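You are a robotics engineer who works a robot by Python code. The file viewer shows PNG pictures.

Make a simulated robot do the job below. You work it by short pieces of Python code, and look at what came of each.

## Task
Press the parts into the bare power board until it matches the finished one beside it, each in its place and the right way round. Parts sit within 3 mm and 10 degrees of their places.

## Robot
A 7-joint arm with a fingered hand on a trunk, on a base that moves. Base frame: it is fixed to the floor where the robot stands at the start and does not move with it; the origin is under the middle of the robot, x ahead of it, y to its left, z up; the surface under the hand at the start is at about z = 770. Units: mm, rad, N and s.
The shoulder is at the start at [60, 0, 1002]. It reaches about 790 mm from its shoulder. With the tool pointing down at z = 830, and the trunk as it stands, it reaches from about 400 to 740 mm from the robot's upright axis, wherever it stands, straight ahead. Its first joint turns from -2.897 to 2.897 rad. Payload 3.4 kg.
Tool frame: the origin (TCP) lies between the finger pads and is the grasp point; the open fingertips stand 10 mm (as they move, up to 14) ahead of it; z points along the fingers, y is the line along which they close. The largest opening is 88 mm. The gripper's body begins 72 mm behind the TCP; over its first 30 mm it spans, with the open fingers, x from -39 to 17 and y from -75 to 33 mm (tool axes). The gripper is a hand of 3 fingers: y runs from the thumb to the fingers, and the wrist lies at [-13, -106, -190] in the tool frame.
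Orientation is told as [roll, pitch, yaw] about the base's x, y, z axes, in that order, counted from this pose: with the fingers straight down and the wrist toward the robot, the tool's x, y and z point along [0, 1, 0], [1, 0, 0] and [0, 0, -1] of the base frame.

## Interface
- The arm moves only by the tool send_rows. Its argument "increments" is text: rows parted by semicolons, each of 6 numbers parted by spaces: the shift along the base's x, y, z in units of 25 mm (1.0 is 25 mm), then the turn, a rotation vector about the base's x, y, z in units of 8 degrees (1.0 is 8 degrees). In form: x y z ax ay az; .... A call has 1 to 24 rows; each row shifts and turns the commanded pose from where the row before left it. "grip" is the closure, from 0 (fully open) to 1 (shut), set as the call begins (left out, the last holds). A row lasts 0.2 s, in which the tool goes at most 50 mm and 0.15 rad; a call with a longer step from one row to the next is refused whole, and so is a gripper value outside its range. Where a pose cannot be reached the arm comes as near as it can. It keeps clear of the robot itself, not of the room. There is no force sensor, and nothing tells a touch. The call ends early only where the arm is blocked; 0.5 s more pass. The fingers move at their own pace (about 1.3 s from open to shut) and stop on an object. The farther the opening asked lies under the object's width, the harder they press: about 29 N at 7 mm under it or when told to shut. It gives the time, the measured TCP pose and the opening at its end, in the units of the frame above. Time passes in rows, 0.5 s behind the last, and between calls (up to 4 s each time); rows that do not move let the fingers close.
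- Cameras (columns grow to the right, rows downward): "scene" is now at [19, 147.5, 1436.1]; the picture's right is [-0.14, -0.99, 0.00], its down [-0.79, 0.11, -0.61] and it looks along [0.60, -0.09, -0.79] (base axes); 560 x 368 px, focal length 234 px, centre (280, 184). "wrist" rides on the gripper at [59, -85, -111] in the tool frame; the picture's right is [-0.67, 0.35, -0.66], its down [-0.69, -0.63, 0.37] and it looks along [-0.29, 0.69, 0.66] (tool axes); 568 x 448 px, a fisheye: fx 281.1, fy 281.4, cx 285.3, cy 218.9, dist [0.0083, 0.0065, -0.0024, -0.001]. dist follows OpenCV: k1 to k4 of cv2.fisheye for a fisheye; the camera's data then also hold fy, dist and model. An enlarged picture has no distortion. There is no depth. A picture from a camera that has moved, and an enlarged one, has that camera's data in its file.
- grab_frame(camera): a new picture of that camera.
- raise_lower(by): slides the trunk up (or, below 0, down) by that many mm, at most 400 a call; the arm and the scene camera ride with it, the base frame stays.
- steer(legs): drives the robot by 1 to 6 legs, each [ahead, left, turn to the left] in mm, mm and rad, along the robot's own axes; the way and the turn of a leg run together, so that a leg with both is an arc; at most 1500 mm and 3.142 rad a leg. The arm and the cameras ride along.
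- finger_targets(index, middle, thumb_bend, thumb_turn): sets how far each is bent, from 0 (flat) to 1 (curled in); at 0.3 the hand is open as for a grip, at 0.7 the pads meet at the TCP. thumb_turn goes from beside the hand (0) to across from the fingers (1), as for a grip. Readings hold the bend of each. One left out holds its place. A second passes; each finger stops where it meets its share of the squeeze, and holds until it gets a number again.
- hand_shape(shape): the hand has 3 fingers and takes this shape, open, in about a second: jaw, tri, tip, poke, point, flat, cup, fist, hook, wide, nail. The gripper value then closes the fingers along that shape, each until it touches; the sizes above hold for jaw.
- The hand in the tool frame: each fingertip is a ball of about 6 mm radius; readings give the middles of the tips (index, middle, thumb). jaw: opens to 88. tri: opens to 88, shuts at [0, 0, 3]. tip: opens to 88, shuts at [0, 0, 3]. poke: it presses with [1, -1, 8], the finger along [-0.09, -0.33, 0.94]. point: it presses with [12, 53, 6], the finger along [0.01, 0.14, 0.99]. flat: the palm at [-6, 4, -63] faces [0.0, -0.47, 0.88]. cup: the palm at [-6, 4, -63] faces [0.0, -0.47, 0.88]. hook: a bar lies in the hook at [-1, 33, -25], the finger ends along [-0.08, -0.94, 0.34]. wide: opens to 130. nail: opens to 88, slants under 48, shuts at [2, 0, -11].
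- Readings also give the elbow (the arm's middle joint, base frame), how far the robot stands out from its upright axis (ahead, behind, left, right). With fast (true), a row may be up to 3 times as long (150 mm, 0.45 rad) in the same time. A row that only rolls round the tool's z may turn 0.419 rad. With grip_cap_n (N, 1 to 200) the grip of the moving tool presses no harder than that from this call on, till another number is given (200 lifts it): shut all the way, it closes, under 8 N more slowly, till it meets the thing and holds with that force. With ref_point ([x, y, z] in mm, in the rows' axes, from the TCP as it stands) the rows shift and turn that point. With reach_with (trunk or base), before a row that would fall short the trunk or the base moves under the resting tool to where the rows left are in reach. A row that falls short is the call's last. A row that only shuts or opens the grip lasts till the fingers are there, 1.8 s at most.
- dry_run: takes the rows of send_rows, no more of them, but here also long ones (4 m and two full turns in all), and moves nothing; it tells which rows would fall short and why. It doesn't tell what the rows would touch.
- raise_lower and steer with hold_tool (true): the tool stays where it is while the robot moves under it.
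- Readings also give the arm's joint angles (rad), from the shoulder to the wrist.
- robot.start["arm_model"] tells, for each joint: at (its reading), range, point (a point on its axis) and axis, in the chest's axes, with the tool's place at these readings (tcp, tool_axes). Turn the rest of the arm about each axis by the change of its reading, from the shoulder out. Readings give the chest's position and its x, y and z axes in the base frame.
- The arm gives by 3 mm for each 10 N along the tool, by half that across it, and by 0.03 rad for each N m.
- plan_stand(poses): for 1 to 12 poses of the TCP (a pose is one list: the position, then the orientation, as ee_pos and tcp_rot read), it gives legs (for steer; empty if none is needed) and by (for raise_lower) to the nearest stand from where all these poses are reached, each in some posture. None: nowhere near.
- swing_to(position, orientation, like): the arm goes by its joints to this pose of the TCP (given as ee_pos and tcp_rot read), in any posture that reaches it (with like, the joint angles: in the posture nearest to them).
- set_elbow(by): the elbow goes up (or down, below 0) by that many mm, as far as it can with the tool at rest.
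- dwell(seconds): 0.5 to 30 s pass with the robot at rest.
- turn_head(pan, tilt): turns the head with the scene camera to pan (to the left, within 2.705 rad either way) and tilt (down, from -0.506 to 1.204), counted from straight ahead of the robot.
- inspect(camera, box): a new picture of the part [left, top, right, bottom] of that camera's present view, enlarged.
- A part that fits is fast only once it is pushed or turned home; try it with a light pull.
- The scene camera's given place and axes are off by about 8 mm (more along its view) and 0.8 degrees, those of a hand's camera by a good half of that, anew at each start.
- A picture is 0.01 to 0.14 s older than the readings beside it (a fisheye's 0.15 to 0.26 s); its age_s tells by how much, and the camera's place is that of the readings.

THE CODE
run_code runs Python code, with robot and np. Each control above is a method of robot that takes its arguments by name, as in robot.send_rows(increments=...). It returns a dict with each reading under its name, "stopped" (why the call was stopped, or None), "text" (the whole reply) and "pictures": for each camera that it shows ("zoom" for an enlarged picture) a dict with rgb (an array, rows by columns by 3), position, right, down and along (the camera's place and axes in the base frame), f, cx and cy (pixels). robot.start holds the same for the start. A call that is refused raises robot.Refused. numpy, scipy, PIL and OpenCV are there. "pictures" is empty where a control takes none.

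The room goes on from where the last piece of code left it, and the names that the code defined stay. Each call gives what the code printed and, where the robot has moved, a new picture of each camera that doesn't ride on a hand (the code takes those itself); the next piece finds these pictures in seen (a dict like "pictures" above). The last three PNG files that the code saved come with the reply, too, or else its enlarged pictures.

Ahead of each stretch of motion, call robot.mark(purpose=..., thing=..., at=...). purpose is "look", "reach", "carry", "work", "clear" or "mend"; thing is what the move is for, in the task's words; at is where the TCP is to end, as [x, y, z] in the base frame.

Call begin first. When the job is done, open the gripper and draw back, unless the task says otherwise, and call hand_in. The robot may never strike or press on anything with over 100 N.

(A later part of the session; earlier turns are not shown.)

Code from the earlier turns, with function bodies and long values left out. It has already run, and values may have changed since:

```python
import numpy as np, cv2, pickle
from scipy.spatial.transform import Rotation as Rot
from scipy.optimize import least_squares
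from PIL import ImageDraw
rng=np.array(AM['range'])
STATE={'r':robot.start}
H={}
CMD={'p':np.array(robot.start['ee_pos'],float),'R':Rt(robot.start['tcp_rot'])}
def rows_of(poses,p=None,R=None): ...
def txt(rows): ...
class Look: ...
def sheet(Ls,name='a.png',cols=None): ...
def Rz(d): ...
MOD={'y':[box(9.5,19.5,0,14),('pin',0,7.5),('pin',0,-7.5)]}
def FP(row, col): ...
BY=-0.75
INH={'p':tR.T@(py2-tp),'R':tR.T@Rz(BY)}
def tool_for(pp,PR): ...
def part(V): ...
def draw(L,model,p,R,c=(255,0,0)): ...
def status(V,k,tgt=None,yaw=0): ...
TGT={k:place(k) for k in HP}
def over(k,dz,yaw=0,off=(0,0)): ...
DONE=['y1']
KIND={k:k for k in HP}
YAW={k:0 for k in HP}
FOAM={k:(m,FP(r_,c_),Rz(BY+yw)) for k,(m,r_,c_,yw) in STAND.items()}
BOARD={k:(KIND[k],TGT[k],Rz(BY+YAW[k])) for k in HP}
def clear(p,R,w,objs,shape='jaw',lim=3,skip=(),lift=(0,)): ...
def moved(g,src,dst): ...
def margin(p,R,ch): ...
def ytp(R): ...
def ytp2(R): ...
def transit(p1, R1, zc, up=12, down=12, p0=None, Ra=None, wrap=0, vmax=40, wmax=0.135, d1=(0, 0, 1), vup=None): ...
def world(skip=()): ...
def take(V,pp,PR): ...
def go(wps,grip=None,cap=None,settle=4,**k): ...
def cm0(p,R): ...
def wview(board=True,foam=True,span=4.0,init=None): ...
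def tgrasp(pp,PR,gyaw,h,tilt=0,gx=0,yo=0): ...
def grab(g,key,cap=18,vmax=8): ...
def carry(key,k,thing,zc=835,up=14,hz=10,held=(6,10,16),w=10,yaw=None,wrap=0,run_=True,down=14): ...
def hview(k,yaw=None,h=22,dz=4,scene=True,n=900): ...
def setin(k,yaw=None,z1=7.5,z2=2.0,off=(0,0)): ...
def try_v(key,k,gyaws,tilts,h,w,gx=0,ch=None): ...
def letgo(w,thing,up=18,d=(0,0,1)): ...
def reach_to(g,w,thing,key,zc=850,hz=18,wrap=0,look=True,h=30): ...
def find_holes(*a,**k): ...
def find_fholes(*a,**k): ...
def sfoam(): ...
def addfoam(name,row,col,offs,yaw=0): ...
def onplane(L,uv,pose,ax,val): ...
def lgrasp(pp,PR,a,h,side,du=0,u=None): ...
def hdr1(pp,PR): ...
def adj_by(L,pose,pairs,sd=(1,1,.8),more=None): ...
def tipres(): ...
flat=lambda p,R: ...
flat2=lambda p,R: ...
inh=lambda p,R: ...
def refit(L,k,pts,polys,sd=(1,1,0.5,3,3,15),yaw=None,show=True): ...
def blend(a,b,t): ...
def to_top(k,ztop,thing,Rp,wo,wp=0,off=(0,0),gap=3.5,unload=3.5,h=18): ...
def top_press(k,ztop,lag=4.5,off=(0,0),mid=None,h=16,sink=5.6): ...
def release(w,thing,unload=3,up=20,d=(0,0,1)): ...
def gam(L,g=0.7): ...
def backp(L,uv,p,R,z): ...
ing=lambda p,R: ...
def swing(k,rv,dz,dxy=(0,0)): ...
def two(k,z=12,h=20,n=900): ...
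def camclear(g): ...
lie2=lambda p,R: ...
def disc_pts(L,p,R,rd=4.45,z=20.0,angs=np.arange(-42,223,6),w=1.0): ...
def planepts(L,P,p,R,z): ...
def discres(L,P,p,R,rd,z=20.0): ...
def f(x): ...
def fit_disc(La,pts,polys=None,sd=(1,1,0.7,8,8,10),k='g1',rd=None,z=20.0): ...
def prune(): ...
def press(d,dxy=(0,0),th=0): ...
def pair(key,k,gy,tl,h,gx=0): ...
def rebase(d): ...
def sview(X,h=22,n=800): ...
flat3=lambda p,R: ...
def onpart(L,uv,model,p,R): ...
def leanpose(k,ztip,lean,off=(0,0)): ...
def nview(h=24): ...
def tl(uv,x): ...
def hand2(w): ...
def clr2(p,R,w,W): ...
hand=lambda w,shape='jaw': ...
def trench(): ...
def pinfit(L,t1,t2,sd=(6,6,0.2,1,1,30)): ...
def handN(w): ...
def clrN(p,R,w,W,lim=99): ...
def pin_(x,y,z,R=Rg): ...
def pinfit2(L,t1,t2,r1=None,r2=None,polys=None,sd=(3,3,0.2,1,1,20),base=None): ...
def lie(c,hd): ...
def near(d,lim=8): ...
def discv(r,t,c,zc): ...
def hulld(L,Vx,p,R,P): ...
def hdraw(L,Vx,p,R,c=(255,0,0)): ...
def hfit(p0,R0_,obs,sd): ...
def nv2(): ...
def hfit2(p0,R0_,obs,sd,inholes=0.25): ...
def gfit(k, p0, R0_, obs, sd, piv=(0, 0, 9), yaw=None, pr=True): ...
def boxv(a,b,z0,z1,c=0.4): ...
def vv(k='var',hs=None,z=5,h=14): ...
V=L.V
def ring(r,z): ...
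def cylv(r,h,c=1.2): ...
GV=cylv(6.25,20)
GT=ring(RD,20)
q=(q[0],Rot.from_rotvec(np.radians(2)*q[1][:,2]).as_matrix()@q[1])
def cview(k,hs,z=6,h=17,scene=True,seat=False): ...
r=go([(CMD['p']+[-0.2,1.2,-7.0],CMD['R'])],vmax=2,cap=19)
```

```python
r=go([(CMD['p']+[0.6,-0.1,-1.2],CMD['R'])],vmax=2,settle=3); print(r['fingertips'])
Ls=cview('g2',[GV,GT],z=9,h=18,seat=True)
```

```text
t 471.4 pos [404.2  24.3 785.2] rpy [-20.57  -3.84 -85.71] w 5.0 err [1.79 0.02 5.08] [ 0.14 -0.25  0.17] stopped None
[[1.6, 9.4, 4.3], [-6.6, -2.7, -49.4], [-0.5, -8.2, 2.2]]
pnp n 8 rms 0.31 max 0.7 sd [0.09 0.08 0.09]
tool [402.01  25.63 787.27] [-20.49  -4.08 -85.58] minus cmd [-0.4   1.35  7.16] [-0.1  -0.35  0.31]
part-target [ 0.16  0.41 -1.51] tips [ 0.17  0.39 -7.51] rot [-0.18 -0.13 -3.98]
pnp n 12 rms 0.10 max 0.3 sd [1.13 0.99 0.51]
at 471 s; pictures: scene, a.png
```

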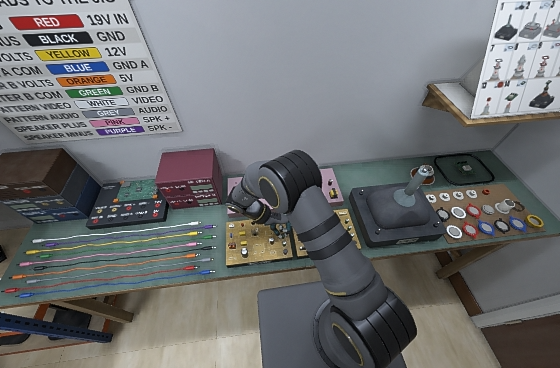

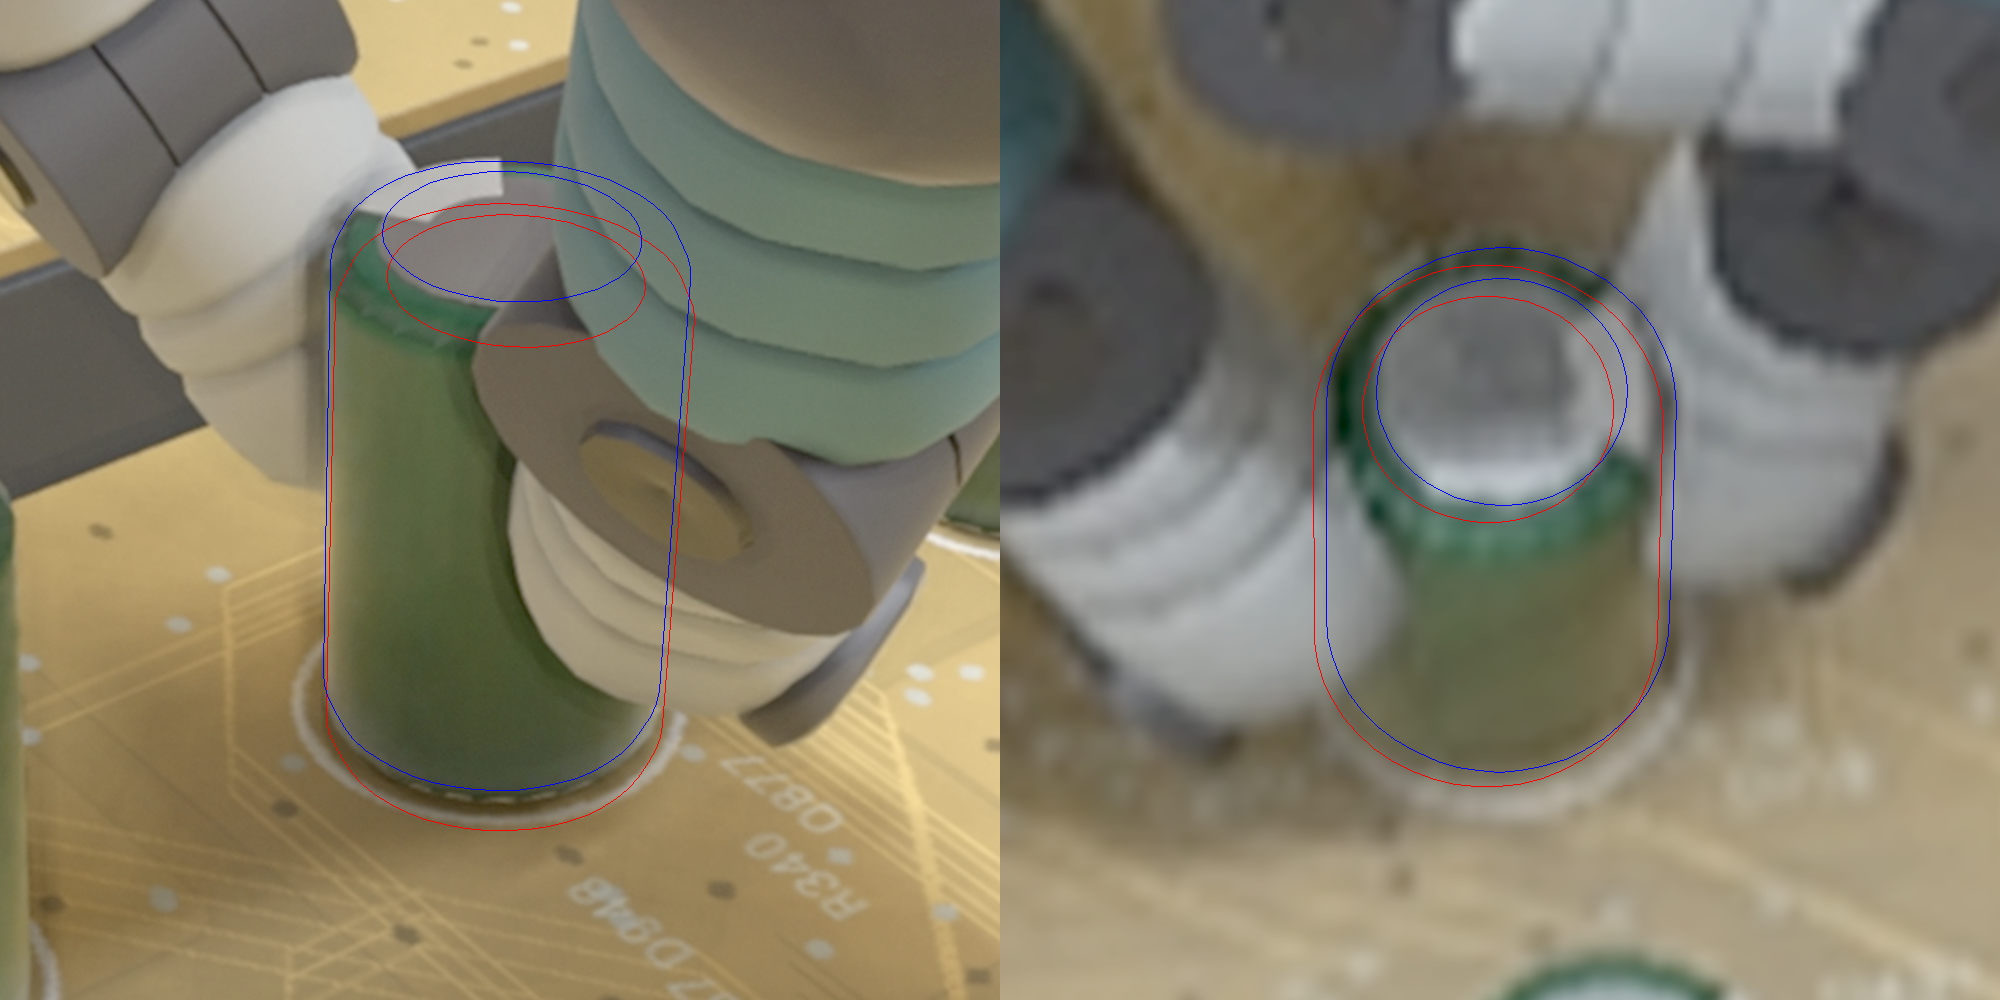

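```python
DONE.append('g2'); prune()
ch=STATE['r']['chest position']
for gy,w,h,tl in ((-90,33,20,-15),(-90,33,23,-15),(0,27,17,-15),(0,27,17,-8),(180,27,17,-15)):
    g=tgrasp(*FOAM['trafo'][1:],gy,h,tl); g2=moved(g,FOAM['trafo'][1:],BOARD['trafo'][1:]); a,b=margin(*g,ch),margin(*g2,ch)
    print(gy,h,tl,'pick',ytp2(g[1]).round(),round(a[0]),round(a[1],2),near(clr2(*g,w+9,world(['trafo'])),10),clear(*g,w+9,world(['trafo']),'tip',10),'\n   place',ytp2(g2[1]).round(),round(b[0]),round(b[1],2),near(clr2(*g2,w-4,world()),10),near(clr2(*g2,w+4,world()),10),camclear(g2))
print(FOAM['trafo'])
```

```text
-90 20 -15 pick [ -1.   0. -15.] 0 0.56 {'br': 8.8} {'br': 8.3} 
   place [-91.   0. -15.] 0 0.73 {'Bbr1': 7.3, 'Bbig': 9.6} {'Bbr1': 4.8, 'Bbig': 7.3} {}
-90 23 -15 pick [ -1.   0. -15.] 0 0.56 {} {'br': 9.7} 
   place [-91.   0. -15.] 0 0.73 {'Bbr1': 8.8} {'Bbr1': 6.6, 'Bbig': 7.8} {}
0 17 -15 pick [ 89.   0. -15.] 0 0.79 {} {} 
   place [ -1.  -0. -15.] 0 0.26 {} {} {}
0 17 -8 pick [89.  0. -8.] 0 0.81 {} {} 
   place [-1.  0. -8.] 0 0.18 {} {} {}
180 17 -15 pick [-91.   0. -15.] 0 0.94 {} {} 
   place [179.  -0. -15.] 0 0.36 {} {} {}
('trafo', array([ 544.46, -192.94,  776.89]), array([[ 0.01, -1.  ,  0.  ],
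       [ 1.  ,  0.01,  0.  ],
       [ 0.  ,  0.  ,  1.  ]]))
at 471 s; pictures: none, as the robot has not moved
```

```python
release(17,'green capacitor',unload=3.8,up=18)
g=tgrasp(*FOAM['trafo'][1:],-90,22,-15)
L=reach_to(g,42,'transformer','trafo',zc=850,hz=17,h=36)
```

```text
at grasp {}
14 rows; near: {}
every row is in reach
t 476.9 pos [ 547.3 -193.5  817.7] rpy [-15.01   0.29  -0.63] w 40.8 err [1.85 0.28 1.83] [-0.01  0.29  0.12] stopped None
pnp n 18 rms 0.51 max 1.7 sd [0.07 0.05 0.05]
tool [ 545.91 -192.19  819.24] [-15.     0.2   -0.57] minus cmd [0.46 1.58 3.36] [0.01 0.2  0.18]
at 477 s; pictures: scene, a.png
```

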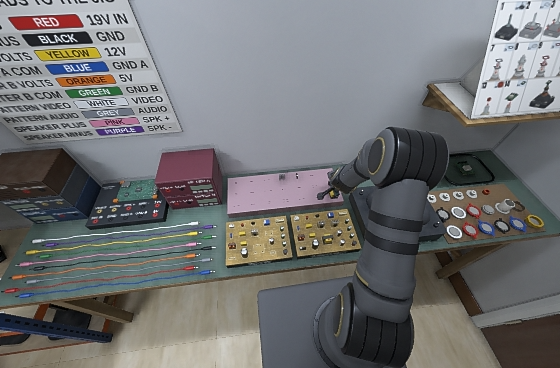

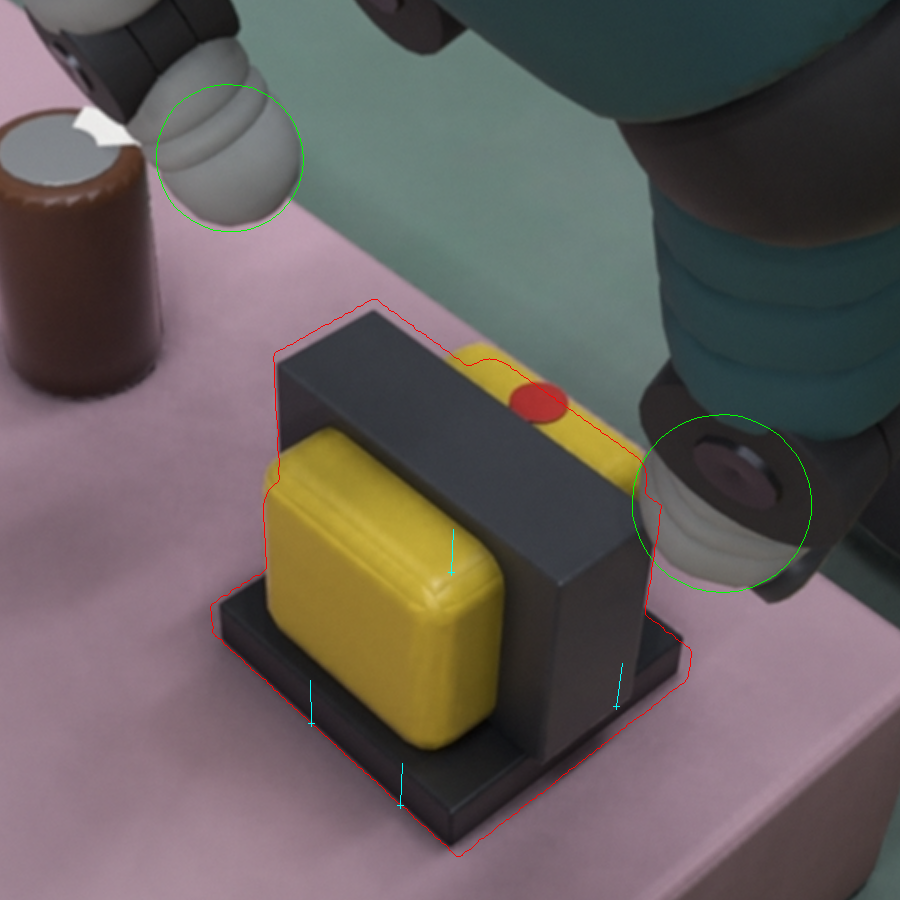

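```python
m,p0,R0t=FOAM['trafo']
def tpts(a,b,hb,w,l,Hh): return np.array([[a/2,-b/2,hb],[a/2,-b/2,0],[a/2,b/2,hb],[a/2,b/2,0],[-a/2,b/2,hb],[-a/2,b/2,0],[w/2,-l/2,Hh],[-w/2,-l/2,Hh],[w/2,l/2,Hh],[w/2,l/2,hb]])
uv=np.array([(221,604),(223,641),(452,814),(452,847),(682,637),(678,675),(277,362),(373,310),(558,585),(544,759)],float)
f=lambda x:(L.uv(p0+[x[0],x[1],0]+tpts(*x[3:])@(Rz(x[2])@R0t).T)-uv).ravel()
s=least_squares(f,[0,0,0,28,32,4,11,33,28]); print(s.x,s.fun.round(1))
```

```text
[-0.04  0.05  0.08 27.51 29.67  5.08 10.36 32.44 26.93] [-1.2 -1.6 -0.5 -0.6  1.1 -2.5 -1.1  1.5  1.  -0.7 -1.8 -1.2  1.7  1.6 -0.1  0.7  3.2 -2.1 -2.8  4.8]
at 477 s; pictures: none, as the robot has not moved
```

```python
MOD['trafo']=[('box',27.5,29.7,0,5.05,0,0),('box',10.4,32.4,4.5,26.95,0,0),('box',27,20,5.5,24,0,0,2.5)]+MOD['trafo'][3:]
print(L.V.tips)
g=tgrasp(*FOAM['trafo'][1:],-90,21,-15)
Lg=grab(g,'trafo',cap=24)
V=Lg.V; print('pinch in part',[INH['R'].T@(V.tips[i]-INH['p']) for i in (0,2)])
print(carry('trafo','trafo','transformer',held=(14,16,27),w=29,up=16,zc=850,hz=10,down=26,run_=False))
```

```text
[[  0.5  26.2   3.3]
 [ -8.7  -2.4 -39.8]
 [  1.  -27.4   2.5]]
t 478.2 pos [ 546.8 -194.3  798.8] rpy [-15.01  -0.11  -0.69] w 40.8 err [ 2.8  -0.22  1.49] [-0.01  0.08  0.24] stopped None
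t 480.2 pos [ 545.9 -194.4  798.4] rpy [-15.01  -0.11  -0.69] w 24.6 err [ 1.9  -0.32  1.09] [-0.01  0.08  0.24] stopped None
[[-1.1, 19.4, 2.4], [-6.7, -3.2, -47.9], [-0.1, -20.0, 1.7]] [0.58, 1.0, 0.57, 1.0]
pnp n 17 rms 0.54 max 1.6 sd [0.06 0.04 0.04]
tool [ 544.71 -192.62  800.37] [-15.04  -0.27  -0.57] minus cmd [0.71 1.46 3.06] [-0.04 -0.07  0.35]
in hand [ 5.79 -0.36 22.76]
pinch in part [array([ -1.31, -19.66,  21.54]), array([-0.28, 19.74, 21.77])]
seat [373.87 110.21 795.46] [-90.57  -0.27 -15.04] {}
17 rows; near: {'held-foam': (0, 0.1)}
every row is in reach
False
at 480 s; pictures: scene, c.png
```

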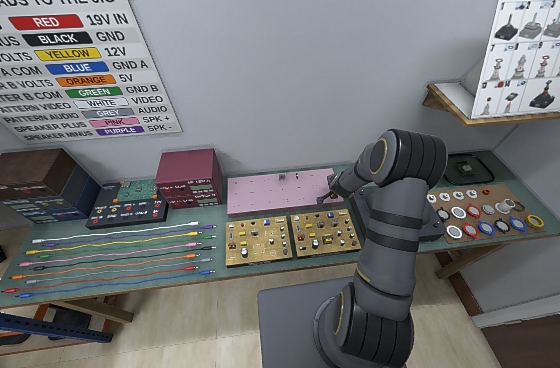

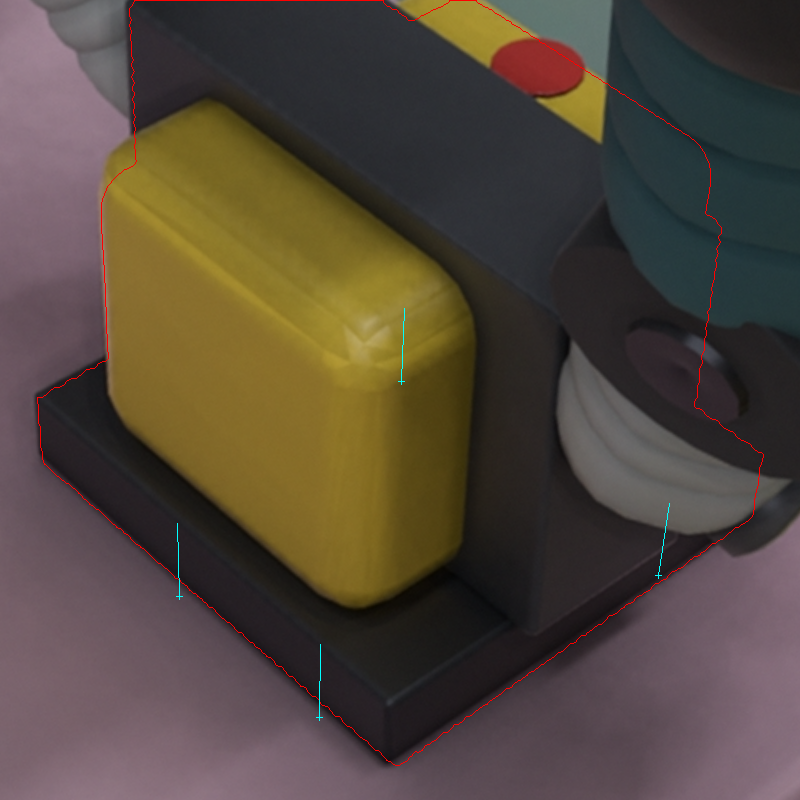

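```python
if carry('trafo','trafo','transformer',held=(14,16,27),w=29,up=16,zc=850,hz=10,down=26):
    L,LS=hview('trafo',h=27,dz=6,n=1000)
```

```text
seat [373.87 110.21 795.46] [-90.57  -0.27 -15.04] {}
17 rows; near: {'held-foam': (0, 0.1)}
every row is in reach
t 484.5 pos [377.  109.9 803.2] rpy [-15.18  -0.17 -90.58] w 24.3 err [1.99 1.32 0.54] [ 0.09  0.14 -0.01] stopped None
[[-1.1, 19.4, 2.4], [-8.3, -1.4, -49.8], [-1.4, -20.3, 2.0]]
pnp n 7 rms 0.44 max 1.1 sd [0.24 0.18 0.09]
tool [373.18 110.62 806.08] [-15.18  -0.38 -90.5 ] minus cmd [-1.83  2.04  3.42] [-0.11  0.14  0.07]
part-target [-0.74  0.36 10.62] tips [-0.76  0.35  4.62] rot [-0.11  0.14  0.07]
pnp n 5 rms 0.06 max 0.2 sd [1.33 1.3  0.78]
at 485 s; pictures: scene, a.png
```

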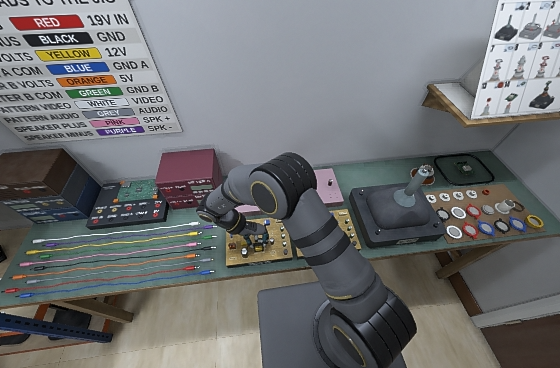

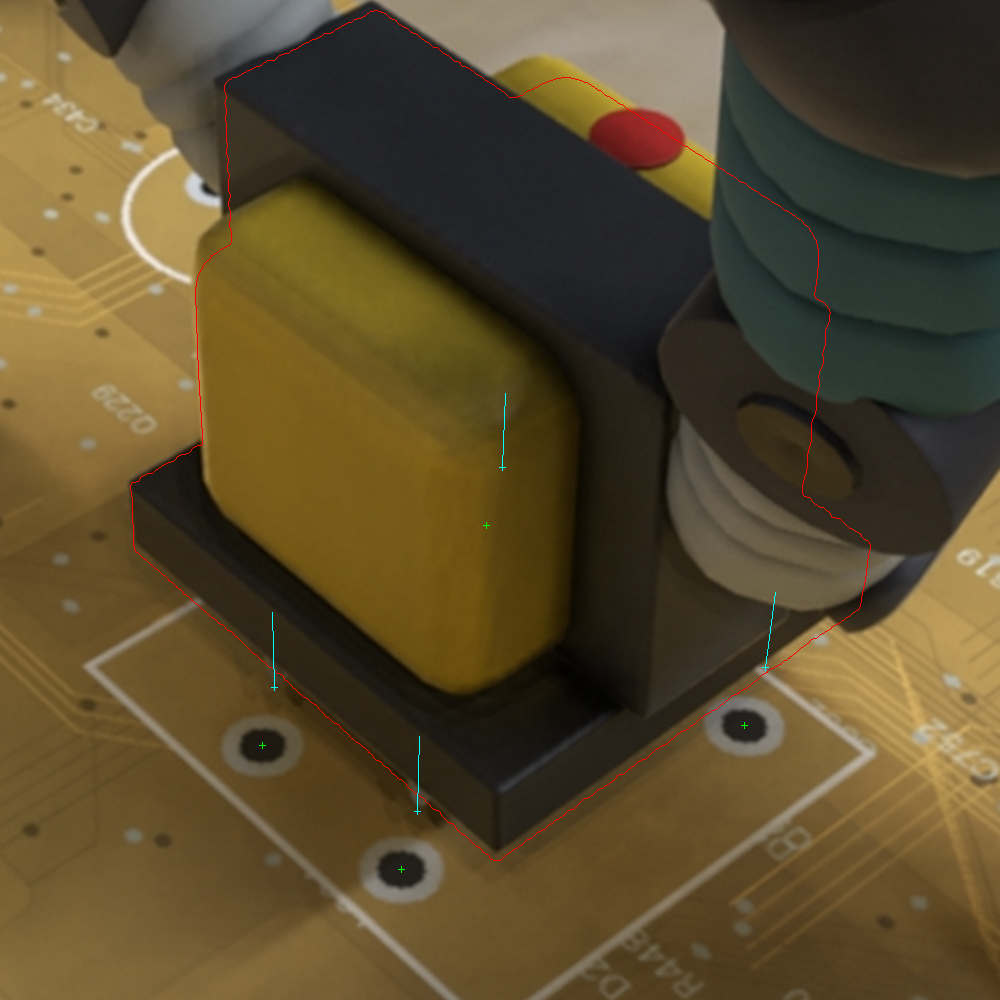

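```python
V=L.V; pp,PR=part(V)
TP=tpts(27.5,29.7,5.05,10.4,32.4,26.95)
obs=[(L,2.5,[(TP[0],(131,482)),(TP[1],(134,548)),(TP[2],(499,790)),(TP[3],(497,851)),(TP[6],(216,77)),(TP[7],(372,1)),(TP[8],(669,400)),(TP[9]-[0,0,0.4],(646,716))],[],[(TP[3],TP[5],[(700,706),(820,617)])])]
q=gfit('trafo',pp,PR,obs,(0.6,0.5,0.5,4,4,4),piv=(0,0,21)); take(V,*q)
La=Look(V,q[0]+q[1]@[6,4,-4],h=18,n=1100); La.im=gam(La,0.5); La.d=ImageDraw.Draw(La.im)
La.dot([q[0]+q[1]@[m[1],m[2],-6] for m in MOD['trafo'][3:]],(255,0,0)); La.dot([H['trafo',i] for i in range(4)],(0,255,0)); La.im.save('a.png')
print([ (H['trafo',i]-TGT['trafo'])@Rz(BY) for i in range(4)])
```

```text
[-0.6 -1.3  0.8 -1.7  1.1 -0.4  1.   0.8 -0.1  0.8 -1.4  0.1  0.2 -1.2 -1.5  2.3  0.3  0.8 -0.4 -1.3 -0.1 -0.   0.3  0.1] sd [0.16 0.16 0.21 0.22 0.29 0.2 ]
x [-0.22 -0.66 -0.05 -0.11  1.35  0.46] base [-1.46 -0.34 10.58] tips [-1.62 -0.36  4.58] rot [-0.22  1.48  0.54]
in hand [ 5.11  0.35 22.99]
[array([11.  ,  5.99,  0.  ]), array([11.  , -6.02,  0.  ]), array([-11.01,  11.01,   0.  ]), array([-10.99, -10.99,   0.  ])]
at 485 s; pictures: a.png
```

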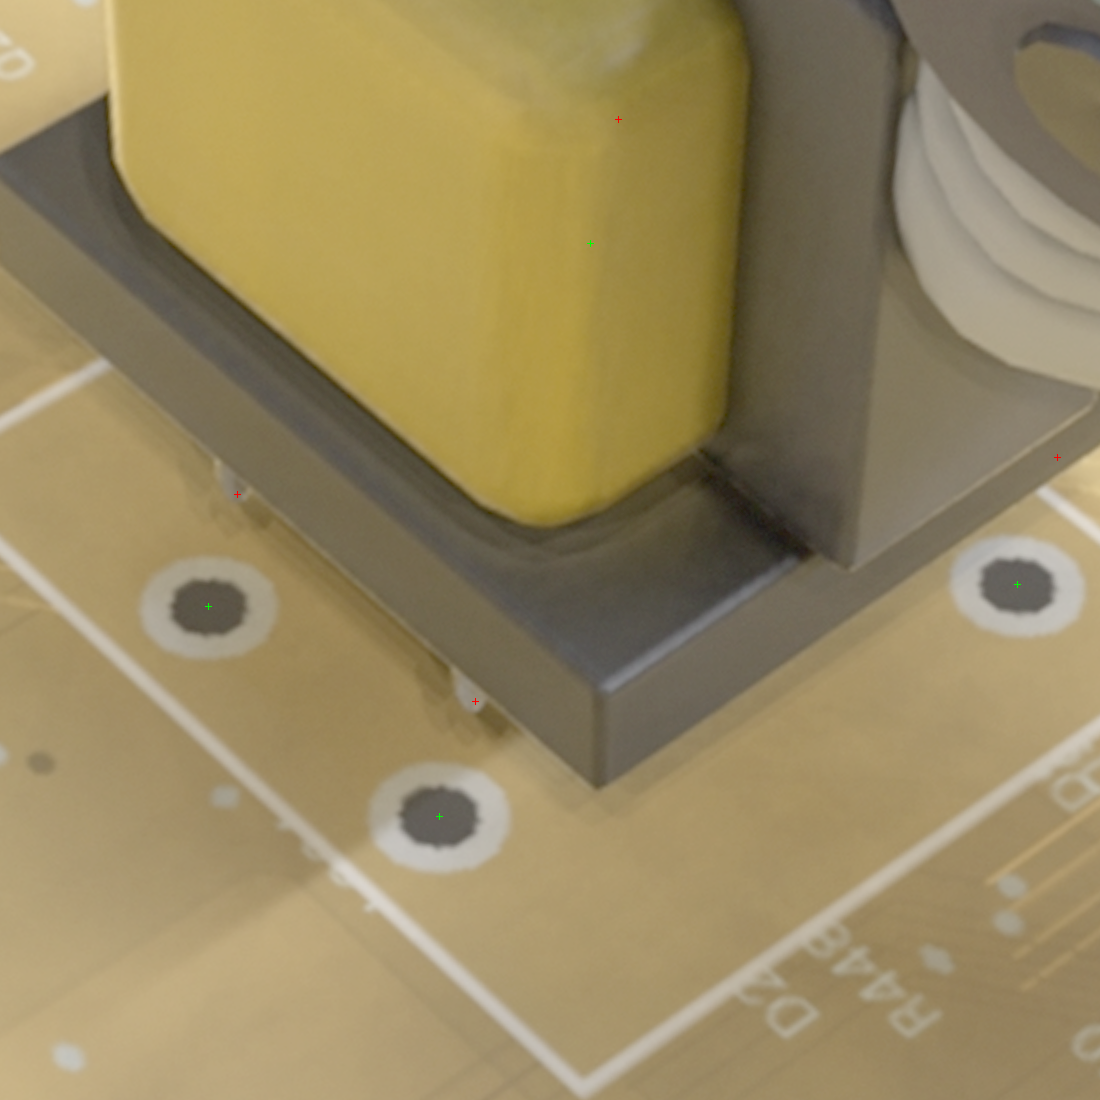

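```python
r=go([over('trafo',7.8,0)],vmax=3,wmax=0.05); print(r['fingertips'])
TB=boxv(27.5,29.7,0,5.05,0.05); TC=boxv(10.4,32.4,4.5,26.95,0.05)
Ls=cview('trafo',[TB,TC],z=4,h=24,scene=False)
```

```text
t 486.0 pos [377.6 109.  800.3] rpy [-13.41   0.06 -91.04] w 24.3 err [1.74 0.17 0.4 ] [ 0.08 -0.16  0.07] stopped None
[[-1.1, 19.4, 2.4], [-8.3, -1.4, -49.8], [-1.4, -20.3, 2.0]]
pnp n 6 rms 0.23 max 0.6 sd [0.32 0.18 0.11]
tool [374.3  110.48 803.71] [-13.59  -0.1  -91.02] minus cmd [-1.57  1.65  3.81] [-0.07  0.02  0.1 ]
part-target [ 0.31 -0.37  8.19] tips [ 0.32 -0.36  2.19] rot [ 0.04 -0.11  0.03]
at 486 s; pictures: scene, a.png
```

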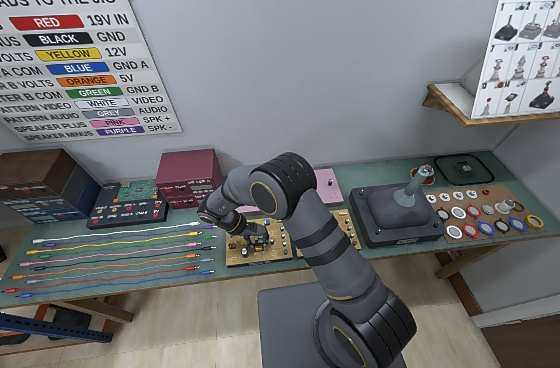

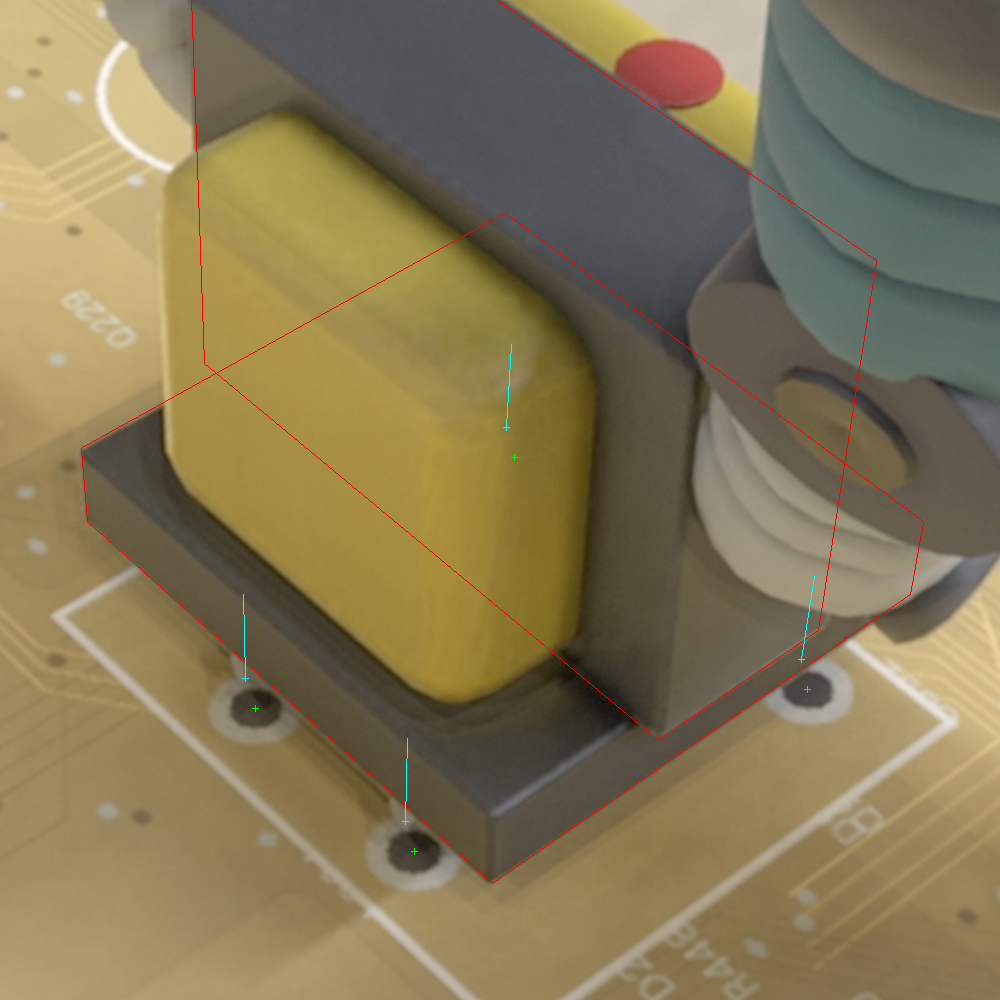

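```python
robot.mark(purpose='work',thing='transformer',at=list(tool_for(TGT['trafo'],Rz(BY))[0]))
setin('trafo',z1=6.8,z2=2.5)
Ls=cview('trafo',[TB,TC],z=8,h=26,scene=False,seat=True)
```

```text
t 488.1 pos [376.6 109.5 795.8] rpy [-13.41  -0.06 -91.04] w 24.3 err [1.   0.29 1.59] [ 0.01 -0.27  0.1 ] stopped None
[[-1.1, 19.4, 2.4], [-8.3, -1.4, -49.8], [-1.4, -20.3, 2.0]]
pnp n 4 rms 0.24 max 0.4 sd [0.44 0.38 0.13]
tool [374.58 111.01 798.07] [-13.63  -0.17 -91.  ] minus cmd [-1.03  1.79  3.86] [-0.1  -0.04  0.15]
part-target [0.57 0.13 2.55] tips [ 0.58  0.13 -3.45] rot [-0.03 -0.07  0.05]
at 488 s; pictures: scene, a.png
```

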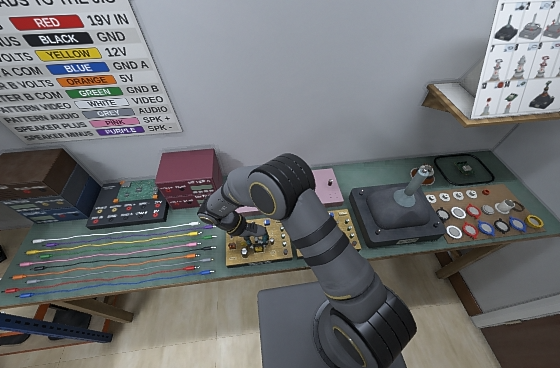

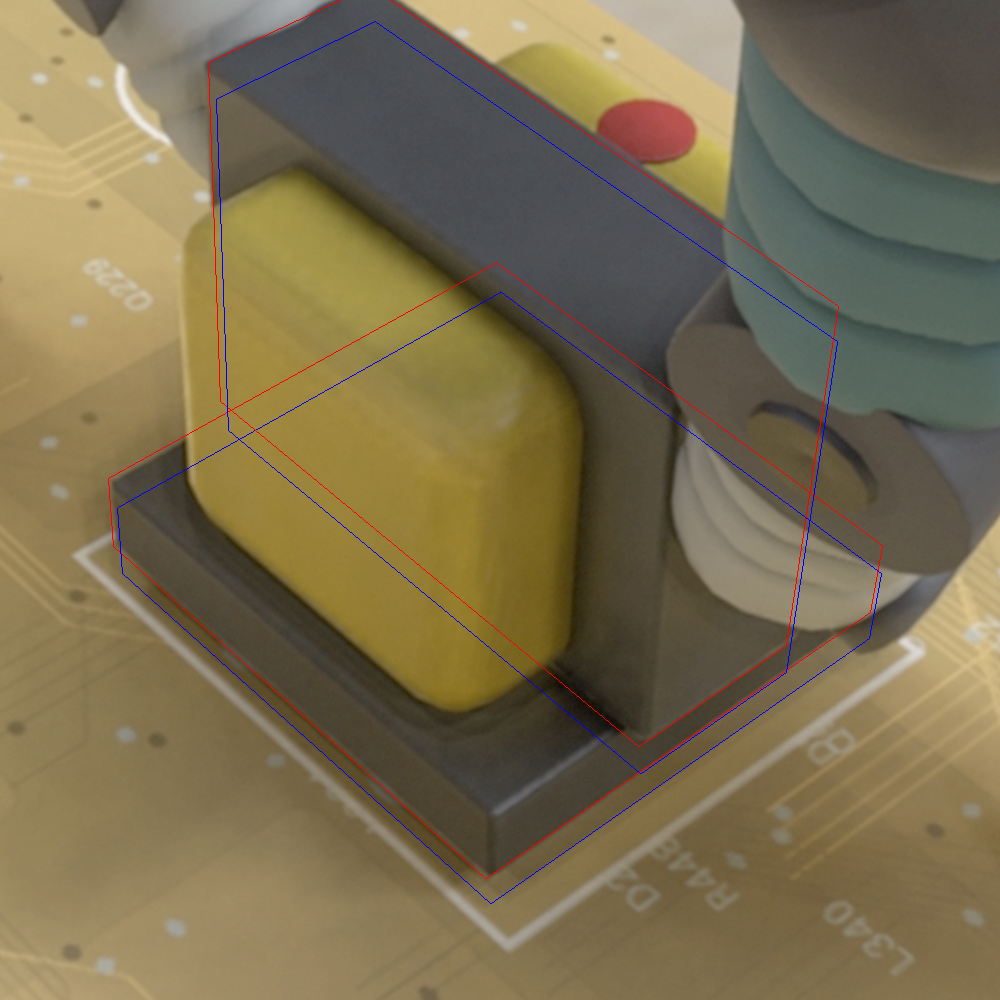

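```python
r=go([(CMD['p']+[-0.4,-0.1,-6.5],CMD['R'])],vmax=2,cap=27); print(r['fingertips'])
Ls=cview('trafo',[TB,TC],z=9,h=26,scene=False,seat=True)
```

```text
t 490.0 pos [376.2 109.5 792.4] rpy [-13.35   0.06 -91.16] w 24.4 err [1.   0.39 4.69] [ 0.12 -0.33 -0.01] stopped None
[[0.4, 19.0, 3.2], [-8.3, -1.4, -49.8], [-1.0, -19.5, 1.1]]
pnp n 4 rms 0.22 max 0.5 sd [0.43 0.37 0.12]
tool [373.92 111.06 794.52] [-13.67  -0.24 -91.11] minus cmd [-1.28  1.95  6.81] [-0.17 -0.    0.03]
part-target [-0.1   0.16 -1.  ] tips [-0.1   0.14 -7.  ] rot [-0.1  -0.03 -0.07]
at 490 s; pictures: scene, a.png
```

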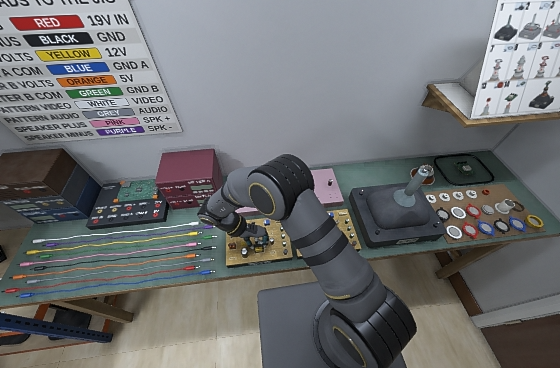

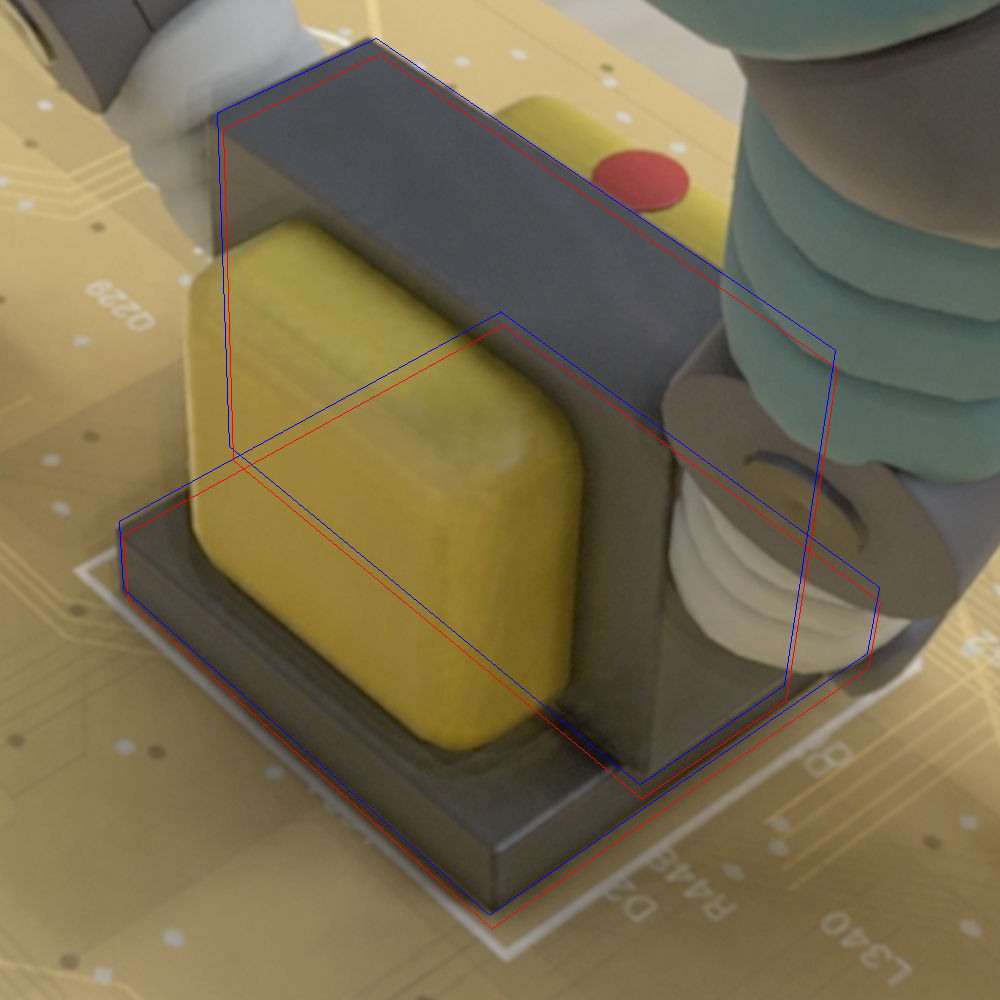

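```python
r=go([(CMD['p']+[0,0,-1.8],CMD['R'])],vmax=2,settle=3); print(r['fingertips'])
Ls=cview('trafo',[TB,TC],z=9,h=26,scene=False,seat=True)
```

```text
t 491.3 pos [376.2 109.4 792.2] rpy [-13.46   0.06 -91.16] w 24.4 err [1.   0.29 6.29] [ 0.12 -0.21 -0.01] stopped None
[[0.4, 19.0, 3.2], [-8.3, -1.4, -49.8], [-1.0, -19.5, 1.1]]
pnp n 4 rms 0.30 max 0.6 sd [0.43 0.37 0.12]
tool [373.94 110.98 794.19] [-13.68  -0.25 -91.02] minus cmd [-1.26  1.87  8.28] [-0.18  0.01  0.13]
part-target [-0.09  0.07 -1.33] tips [-0.09  0.06 -7.33] rot [-0.11 -0.02  0.02]
at 491 s; pictures: scene, a.png
```

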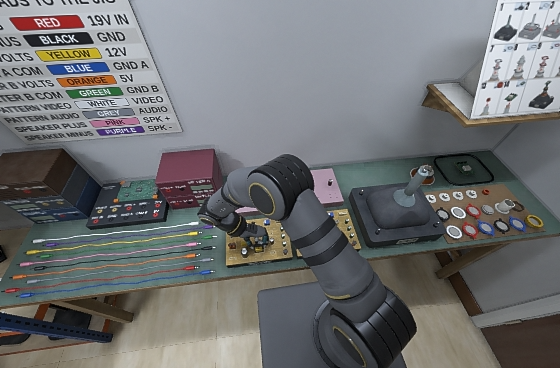

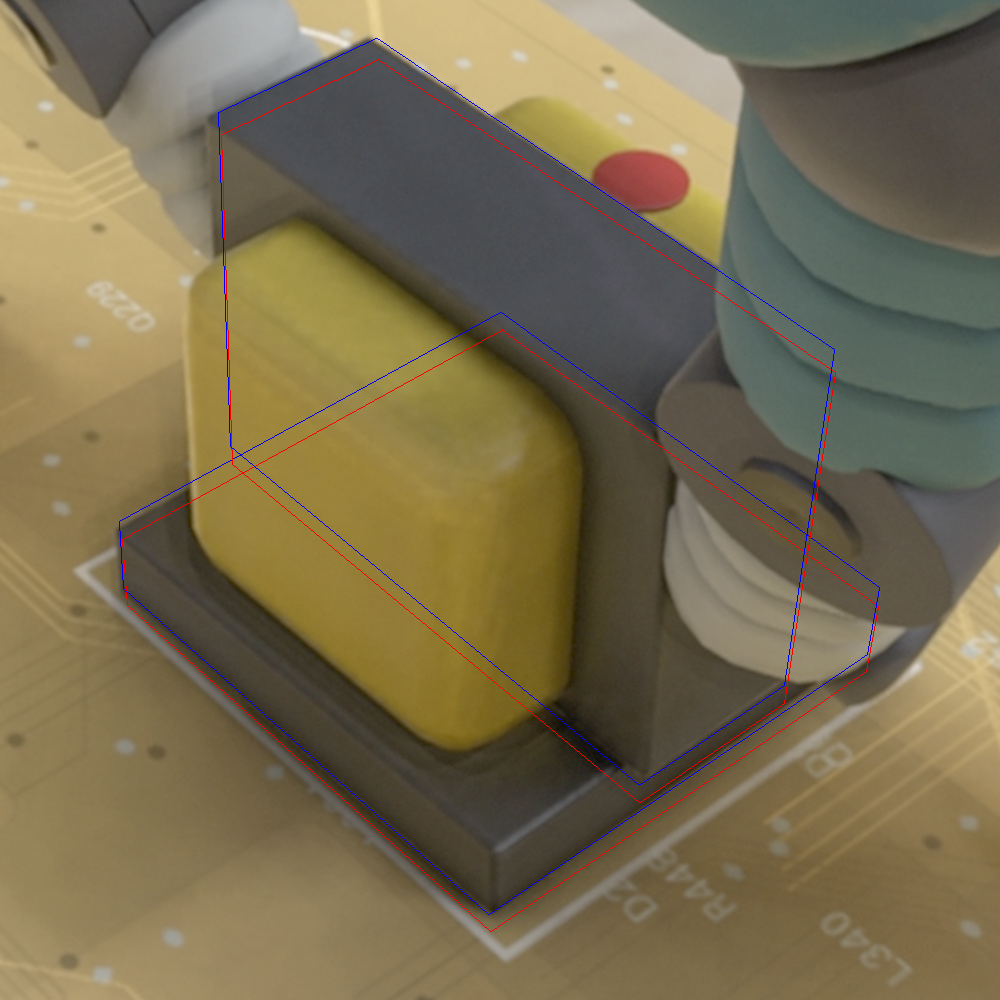

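```python
DONE.append('trafo'); prune()
def cmp(key,k,opts,w,gx=0):
    ch=STATE['r']['chest position']
    for gy,h,tl in opts:
        g=tgrasp(*FOAM[key][1:],gy,h,tl,gx); g2=moved(g,FOAM[key][1:],BOARD[k][1:]); a,b=margin(*g,ch),margin(*g2,ch)
        print(gy,h,tl,'pick',ytp2(g[1]).round(),round(a[0]),round(a[1],2),clear(*g,w+9,world([key]),'tip',12),'\n   place',ytp2(g2[1]).round(),round(b[0]),round(b[1],2),near(clr2(*g2,w-4,world()),10),near(clr2(*g2,w+4,world()),10),camclear(g2))
cmp('br','br2',[(-90,18,-20),(-75,18,-20),(-60,18,-20),(-105,18,-20),(-120,18,-20)],16)
```

```text
-90 18 -20 pick [ 89.   0. -20.] 0 0.76 {'foam': 11.4} 
   place [-91.   0. -20.] 0 0.76 {'Bdrum': 9.8, 'Btrafo': 6.2} {'Bdrum': 9.2, 'Btrafo': 4.5} {'Btrafo': 12.9}
-75 18 -20 pick [104.   0. -20.] 0 0.55 {'foam': 11.4} 
   place [-76.   0. -20.] 0 0.68 {'Btrafo': 9.9} {'Bg3': 9.7, 'Btrafo': 9.6} {}
-60 18 -20 pick [119.   0. -20.] 0 0.3 {'foam': 11.4} 
   place [-61.   0. -20.] 0 0.59 {} {} {}
-105 18 -20 pick [ 74.  -0. -20.] 0 0.99 {'foam': 11.4} 
   place [-106.    0.  -20.] 0 0.73 {'Bdrum': 7.9, 'Btrafo': 5.0} {'Bdrum': 7.4, 'Btrafo': 2.4} {'Btrafo': 13.2}
-120 18 -20 pick [ 59.   0. -20.] 0 1.02 {'foam': 11.4} 
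   place [-121.    0.  -20.] 0 0.62 {'Bdrum': 8.5, 'Btrafo': 7.1} {'Bdrum': 8.0, 'Btrafo': 4.4} {}
at 491 s; pictures: none, as the robot has not moved
```

```python
cmp('br','br2',[(90,18,-20),(90,18,-10),(90,18,0),(100,18,-15),(110,18,-15),(120,18,-20)],16)
```

```text
90 18 -20 pick [-91.   0. -20.] 0 0.5 {'foam': 11.4} 
   place [ 89.   0. -20.] 12 0.05 {} {'Bdrum': 9.3} {}
90 18 -10 pick [-91.   0. -10.] 0 0.84 {'foam': 11.4} 
   place [ 89.   0. -10.] 0 0.1 {} {'Bdrum': 9.7, 'Btrafo': 9.7} {}
90 18 0 pick [-91.   0.   0.] 0 0.95 {'foam': 11.4} 
   place [89.  0.  0.] 0 0.22 {} {'Btrafo': 8.9} {}
100 18 -15 pick [-81.   0. -15.] 0 0.84 {'foam': 11.4} 
   place [ 99.   0. -15.] 0 0.11 {} {} {}
110 18 -15 pick [-71.   0. -15.] 0 0.91 {'foam': 11.4} 
   place [109.   0. -15.] 0 0.18 {} {} {}
120 18 -20 pick [-61.   0. -20.] 0 0.92 {'foam': 11.4} 
   place [119.   0. -20.] 0 0.21 {} {} {}
at 491 s; pictures: none, as the robot has not moved
```

```python
for gy,tl in ((120,-20),(120,-17),(130,-20)):
    g=tgrasp(*FOAM['br'][1:],gy,18,tl); g2=moved(g,FOAM['br'][1:],BOARD['br2'][1:])
    a=transit(*cm0(*g),850,up=25,down=10); b=transit(*cm0(g2[0]-[0,0,4],g2[1]),850,up=16,down=25,p0=a[-1][0],Ra=a[-1][1])
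    q_=[a[int(i)] for i in np.linspace(0,len(a)-1,7)]+[b[int(i)] for i in np.linspace(2,len(b)-1,17)]
    print(gy,tl,robot.dry_run(increments=txt(rows_of(q_)))['text'].split('fingertips')[0], margin(*g2,STATE['r']['chest position']),near(clr2(*g2,20,world()),14))
print(rng.T); print([k for k in H if k[0]!='f'])
```

```text
120 -20 every row is in reach
 (np.float64(9.9694992022324e-05), np.float64(0.205224554348844), array([-0.13,  0.62, -0.07,  2.36, -1.75, -0.78, -0.31])) {'board': 11.3, 'Bdrum': 13.6, 'Bg3': 12.4}
120 -17 every row is in reach
 (np.float64(0.00011749667556852589), np.float64(0.23490940117718218), array([-0.17,  0.62, -0.09,  2.33, -1.82, -0.78, -0.19])) {'board': 11.3, 'Bg3': 12.4}
130 -20 every row is in reach
 (np.float64(0.000124230363695339), np.float64(0.284145762829239), array([-0.18,  0.64, -0.11,  2.28, -1.93, -0.84, -0.27])) {'board': 11.3, 'Bbr1': 12.8, 'Bg3': 12.0}
[[-2.86 -1.47 -2.57  0.03 -2.86 -2.01 -3.  ]
 [ 2.86  2.06  2.57  2.57  2.86  2.01  3.  ]]
[('hs2', 0), ('hs2', 1), ('br2', 0), ('br2', 1), ('bridge', 0), ('bridge', 1)]
at 491 s; pictures: scene
```

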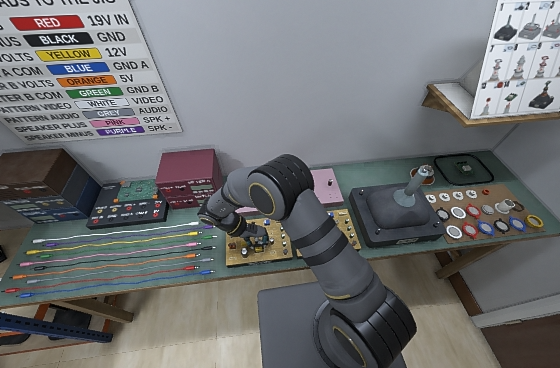

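```python
def rc(p):
    d={(r_,c_):np.linalg.norm(FP(r_,c_)[:2]-np.array(p)[:2]) for r_ in range(3) for c_ in range(8)}; k=min(d,key=d.get); print(k,round(d[k],2)); return k
addfoam('gB',*rc((545.3,-130.9)),[(0,2.75),(0,-2.75)],180)
addfoam('tr',*rc((544.46,-192.94)),[(11,6),(11,-6),(-11,11),(-11,-11)],90)
addfoam('va',*rc((604.58,178.38)),[(0,3.75),(0,-3.75)],90)
release(36,'transformer',unload=5,up=18)
g=tgrasp(*FOAM['br'][1:],125,18,-20); g=(g[0]-g[1]@[0.3,0,0],g[1])
L=reach_to(g,26,'brown capacitor','br',zc=850,hz=17,h=32)
```

```text
(0, 5) 0.03
(0, 6) 0.0
(1, 0) 0.0
at grasp {}
13 rows; near: {}
every row is in reach
t 496.5 pos [ 603.4 -193.4  814.2] rpy [-19.88   0.   -55.63] w 21.9 err [2.51 1.53 2.29] [ 0.07 -0.1   0.12] stopped None
pnp n 15 rms 1.19 max 3.8 sd [0.05 0.08 0.05]
tool [ 601.03 -192.2   815.83] [-19.82  -0.13 -55.47] minus cmd [0.15 2.74 3.92] [-0.01 -0.22  0.28]
at 497 s; pictures: scene, a.png
```

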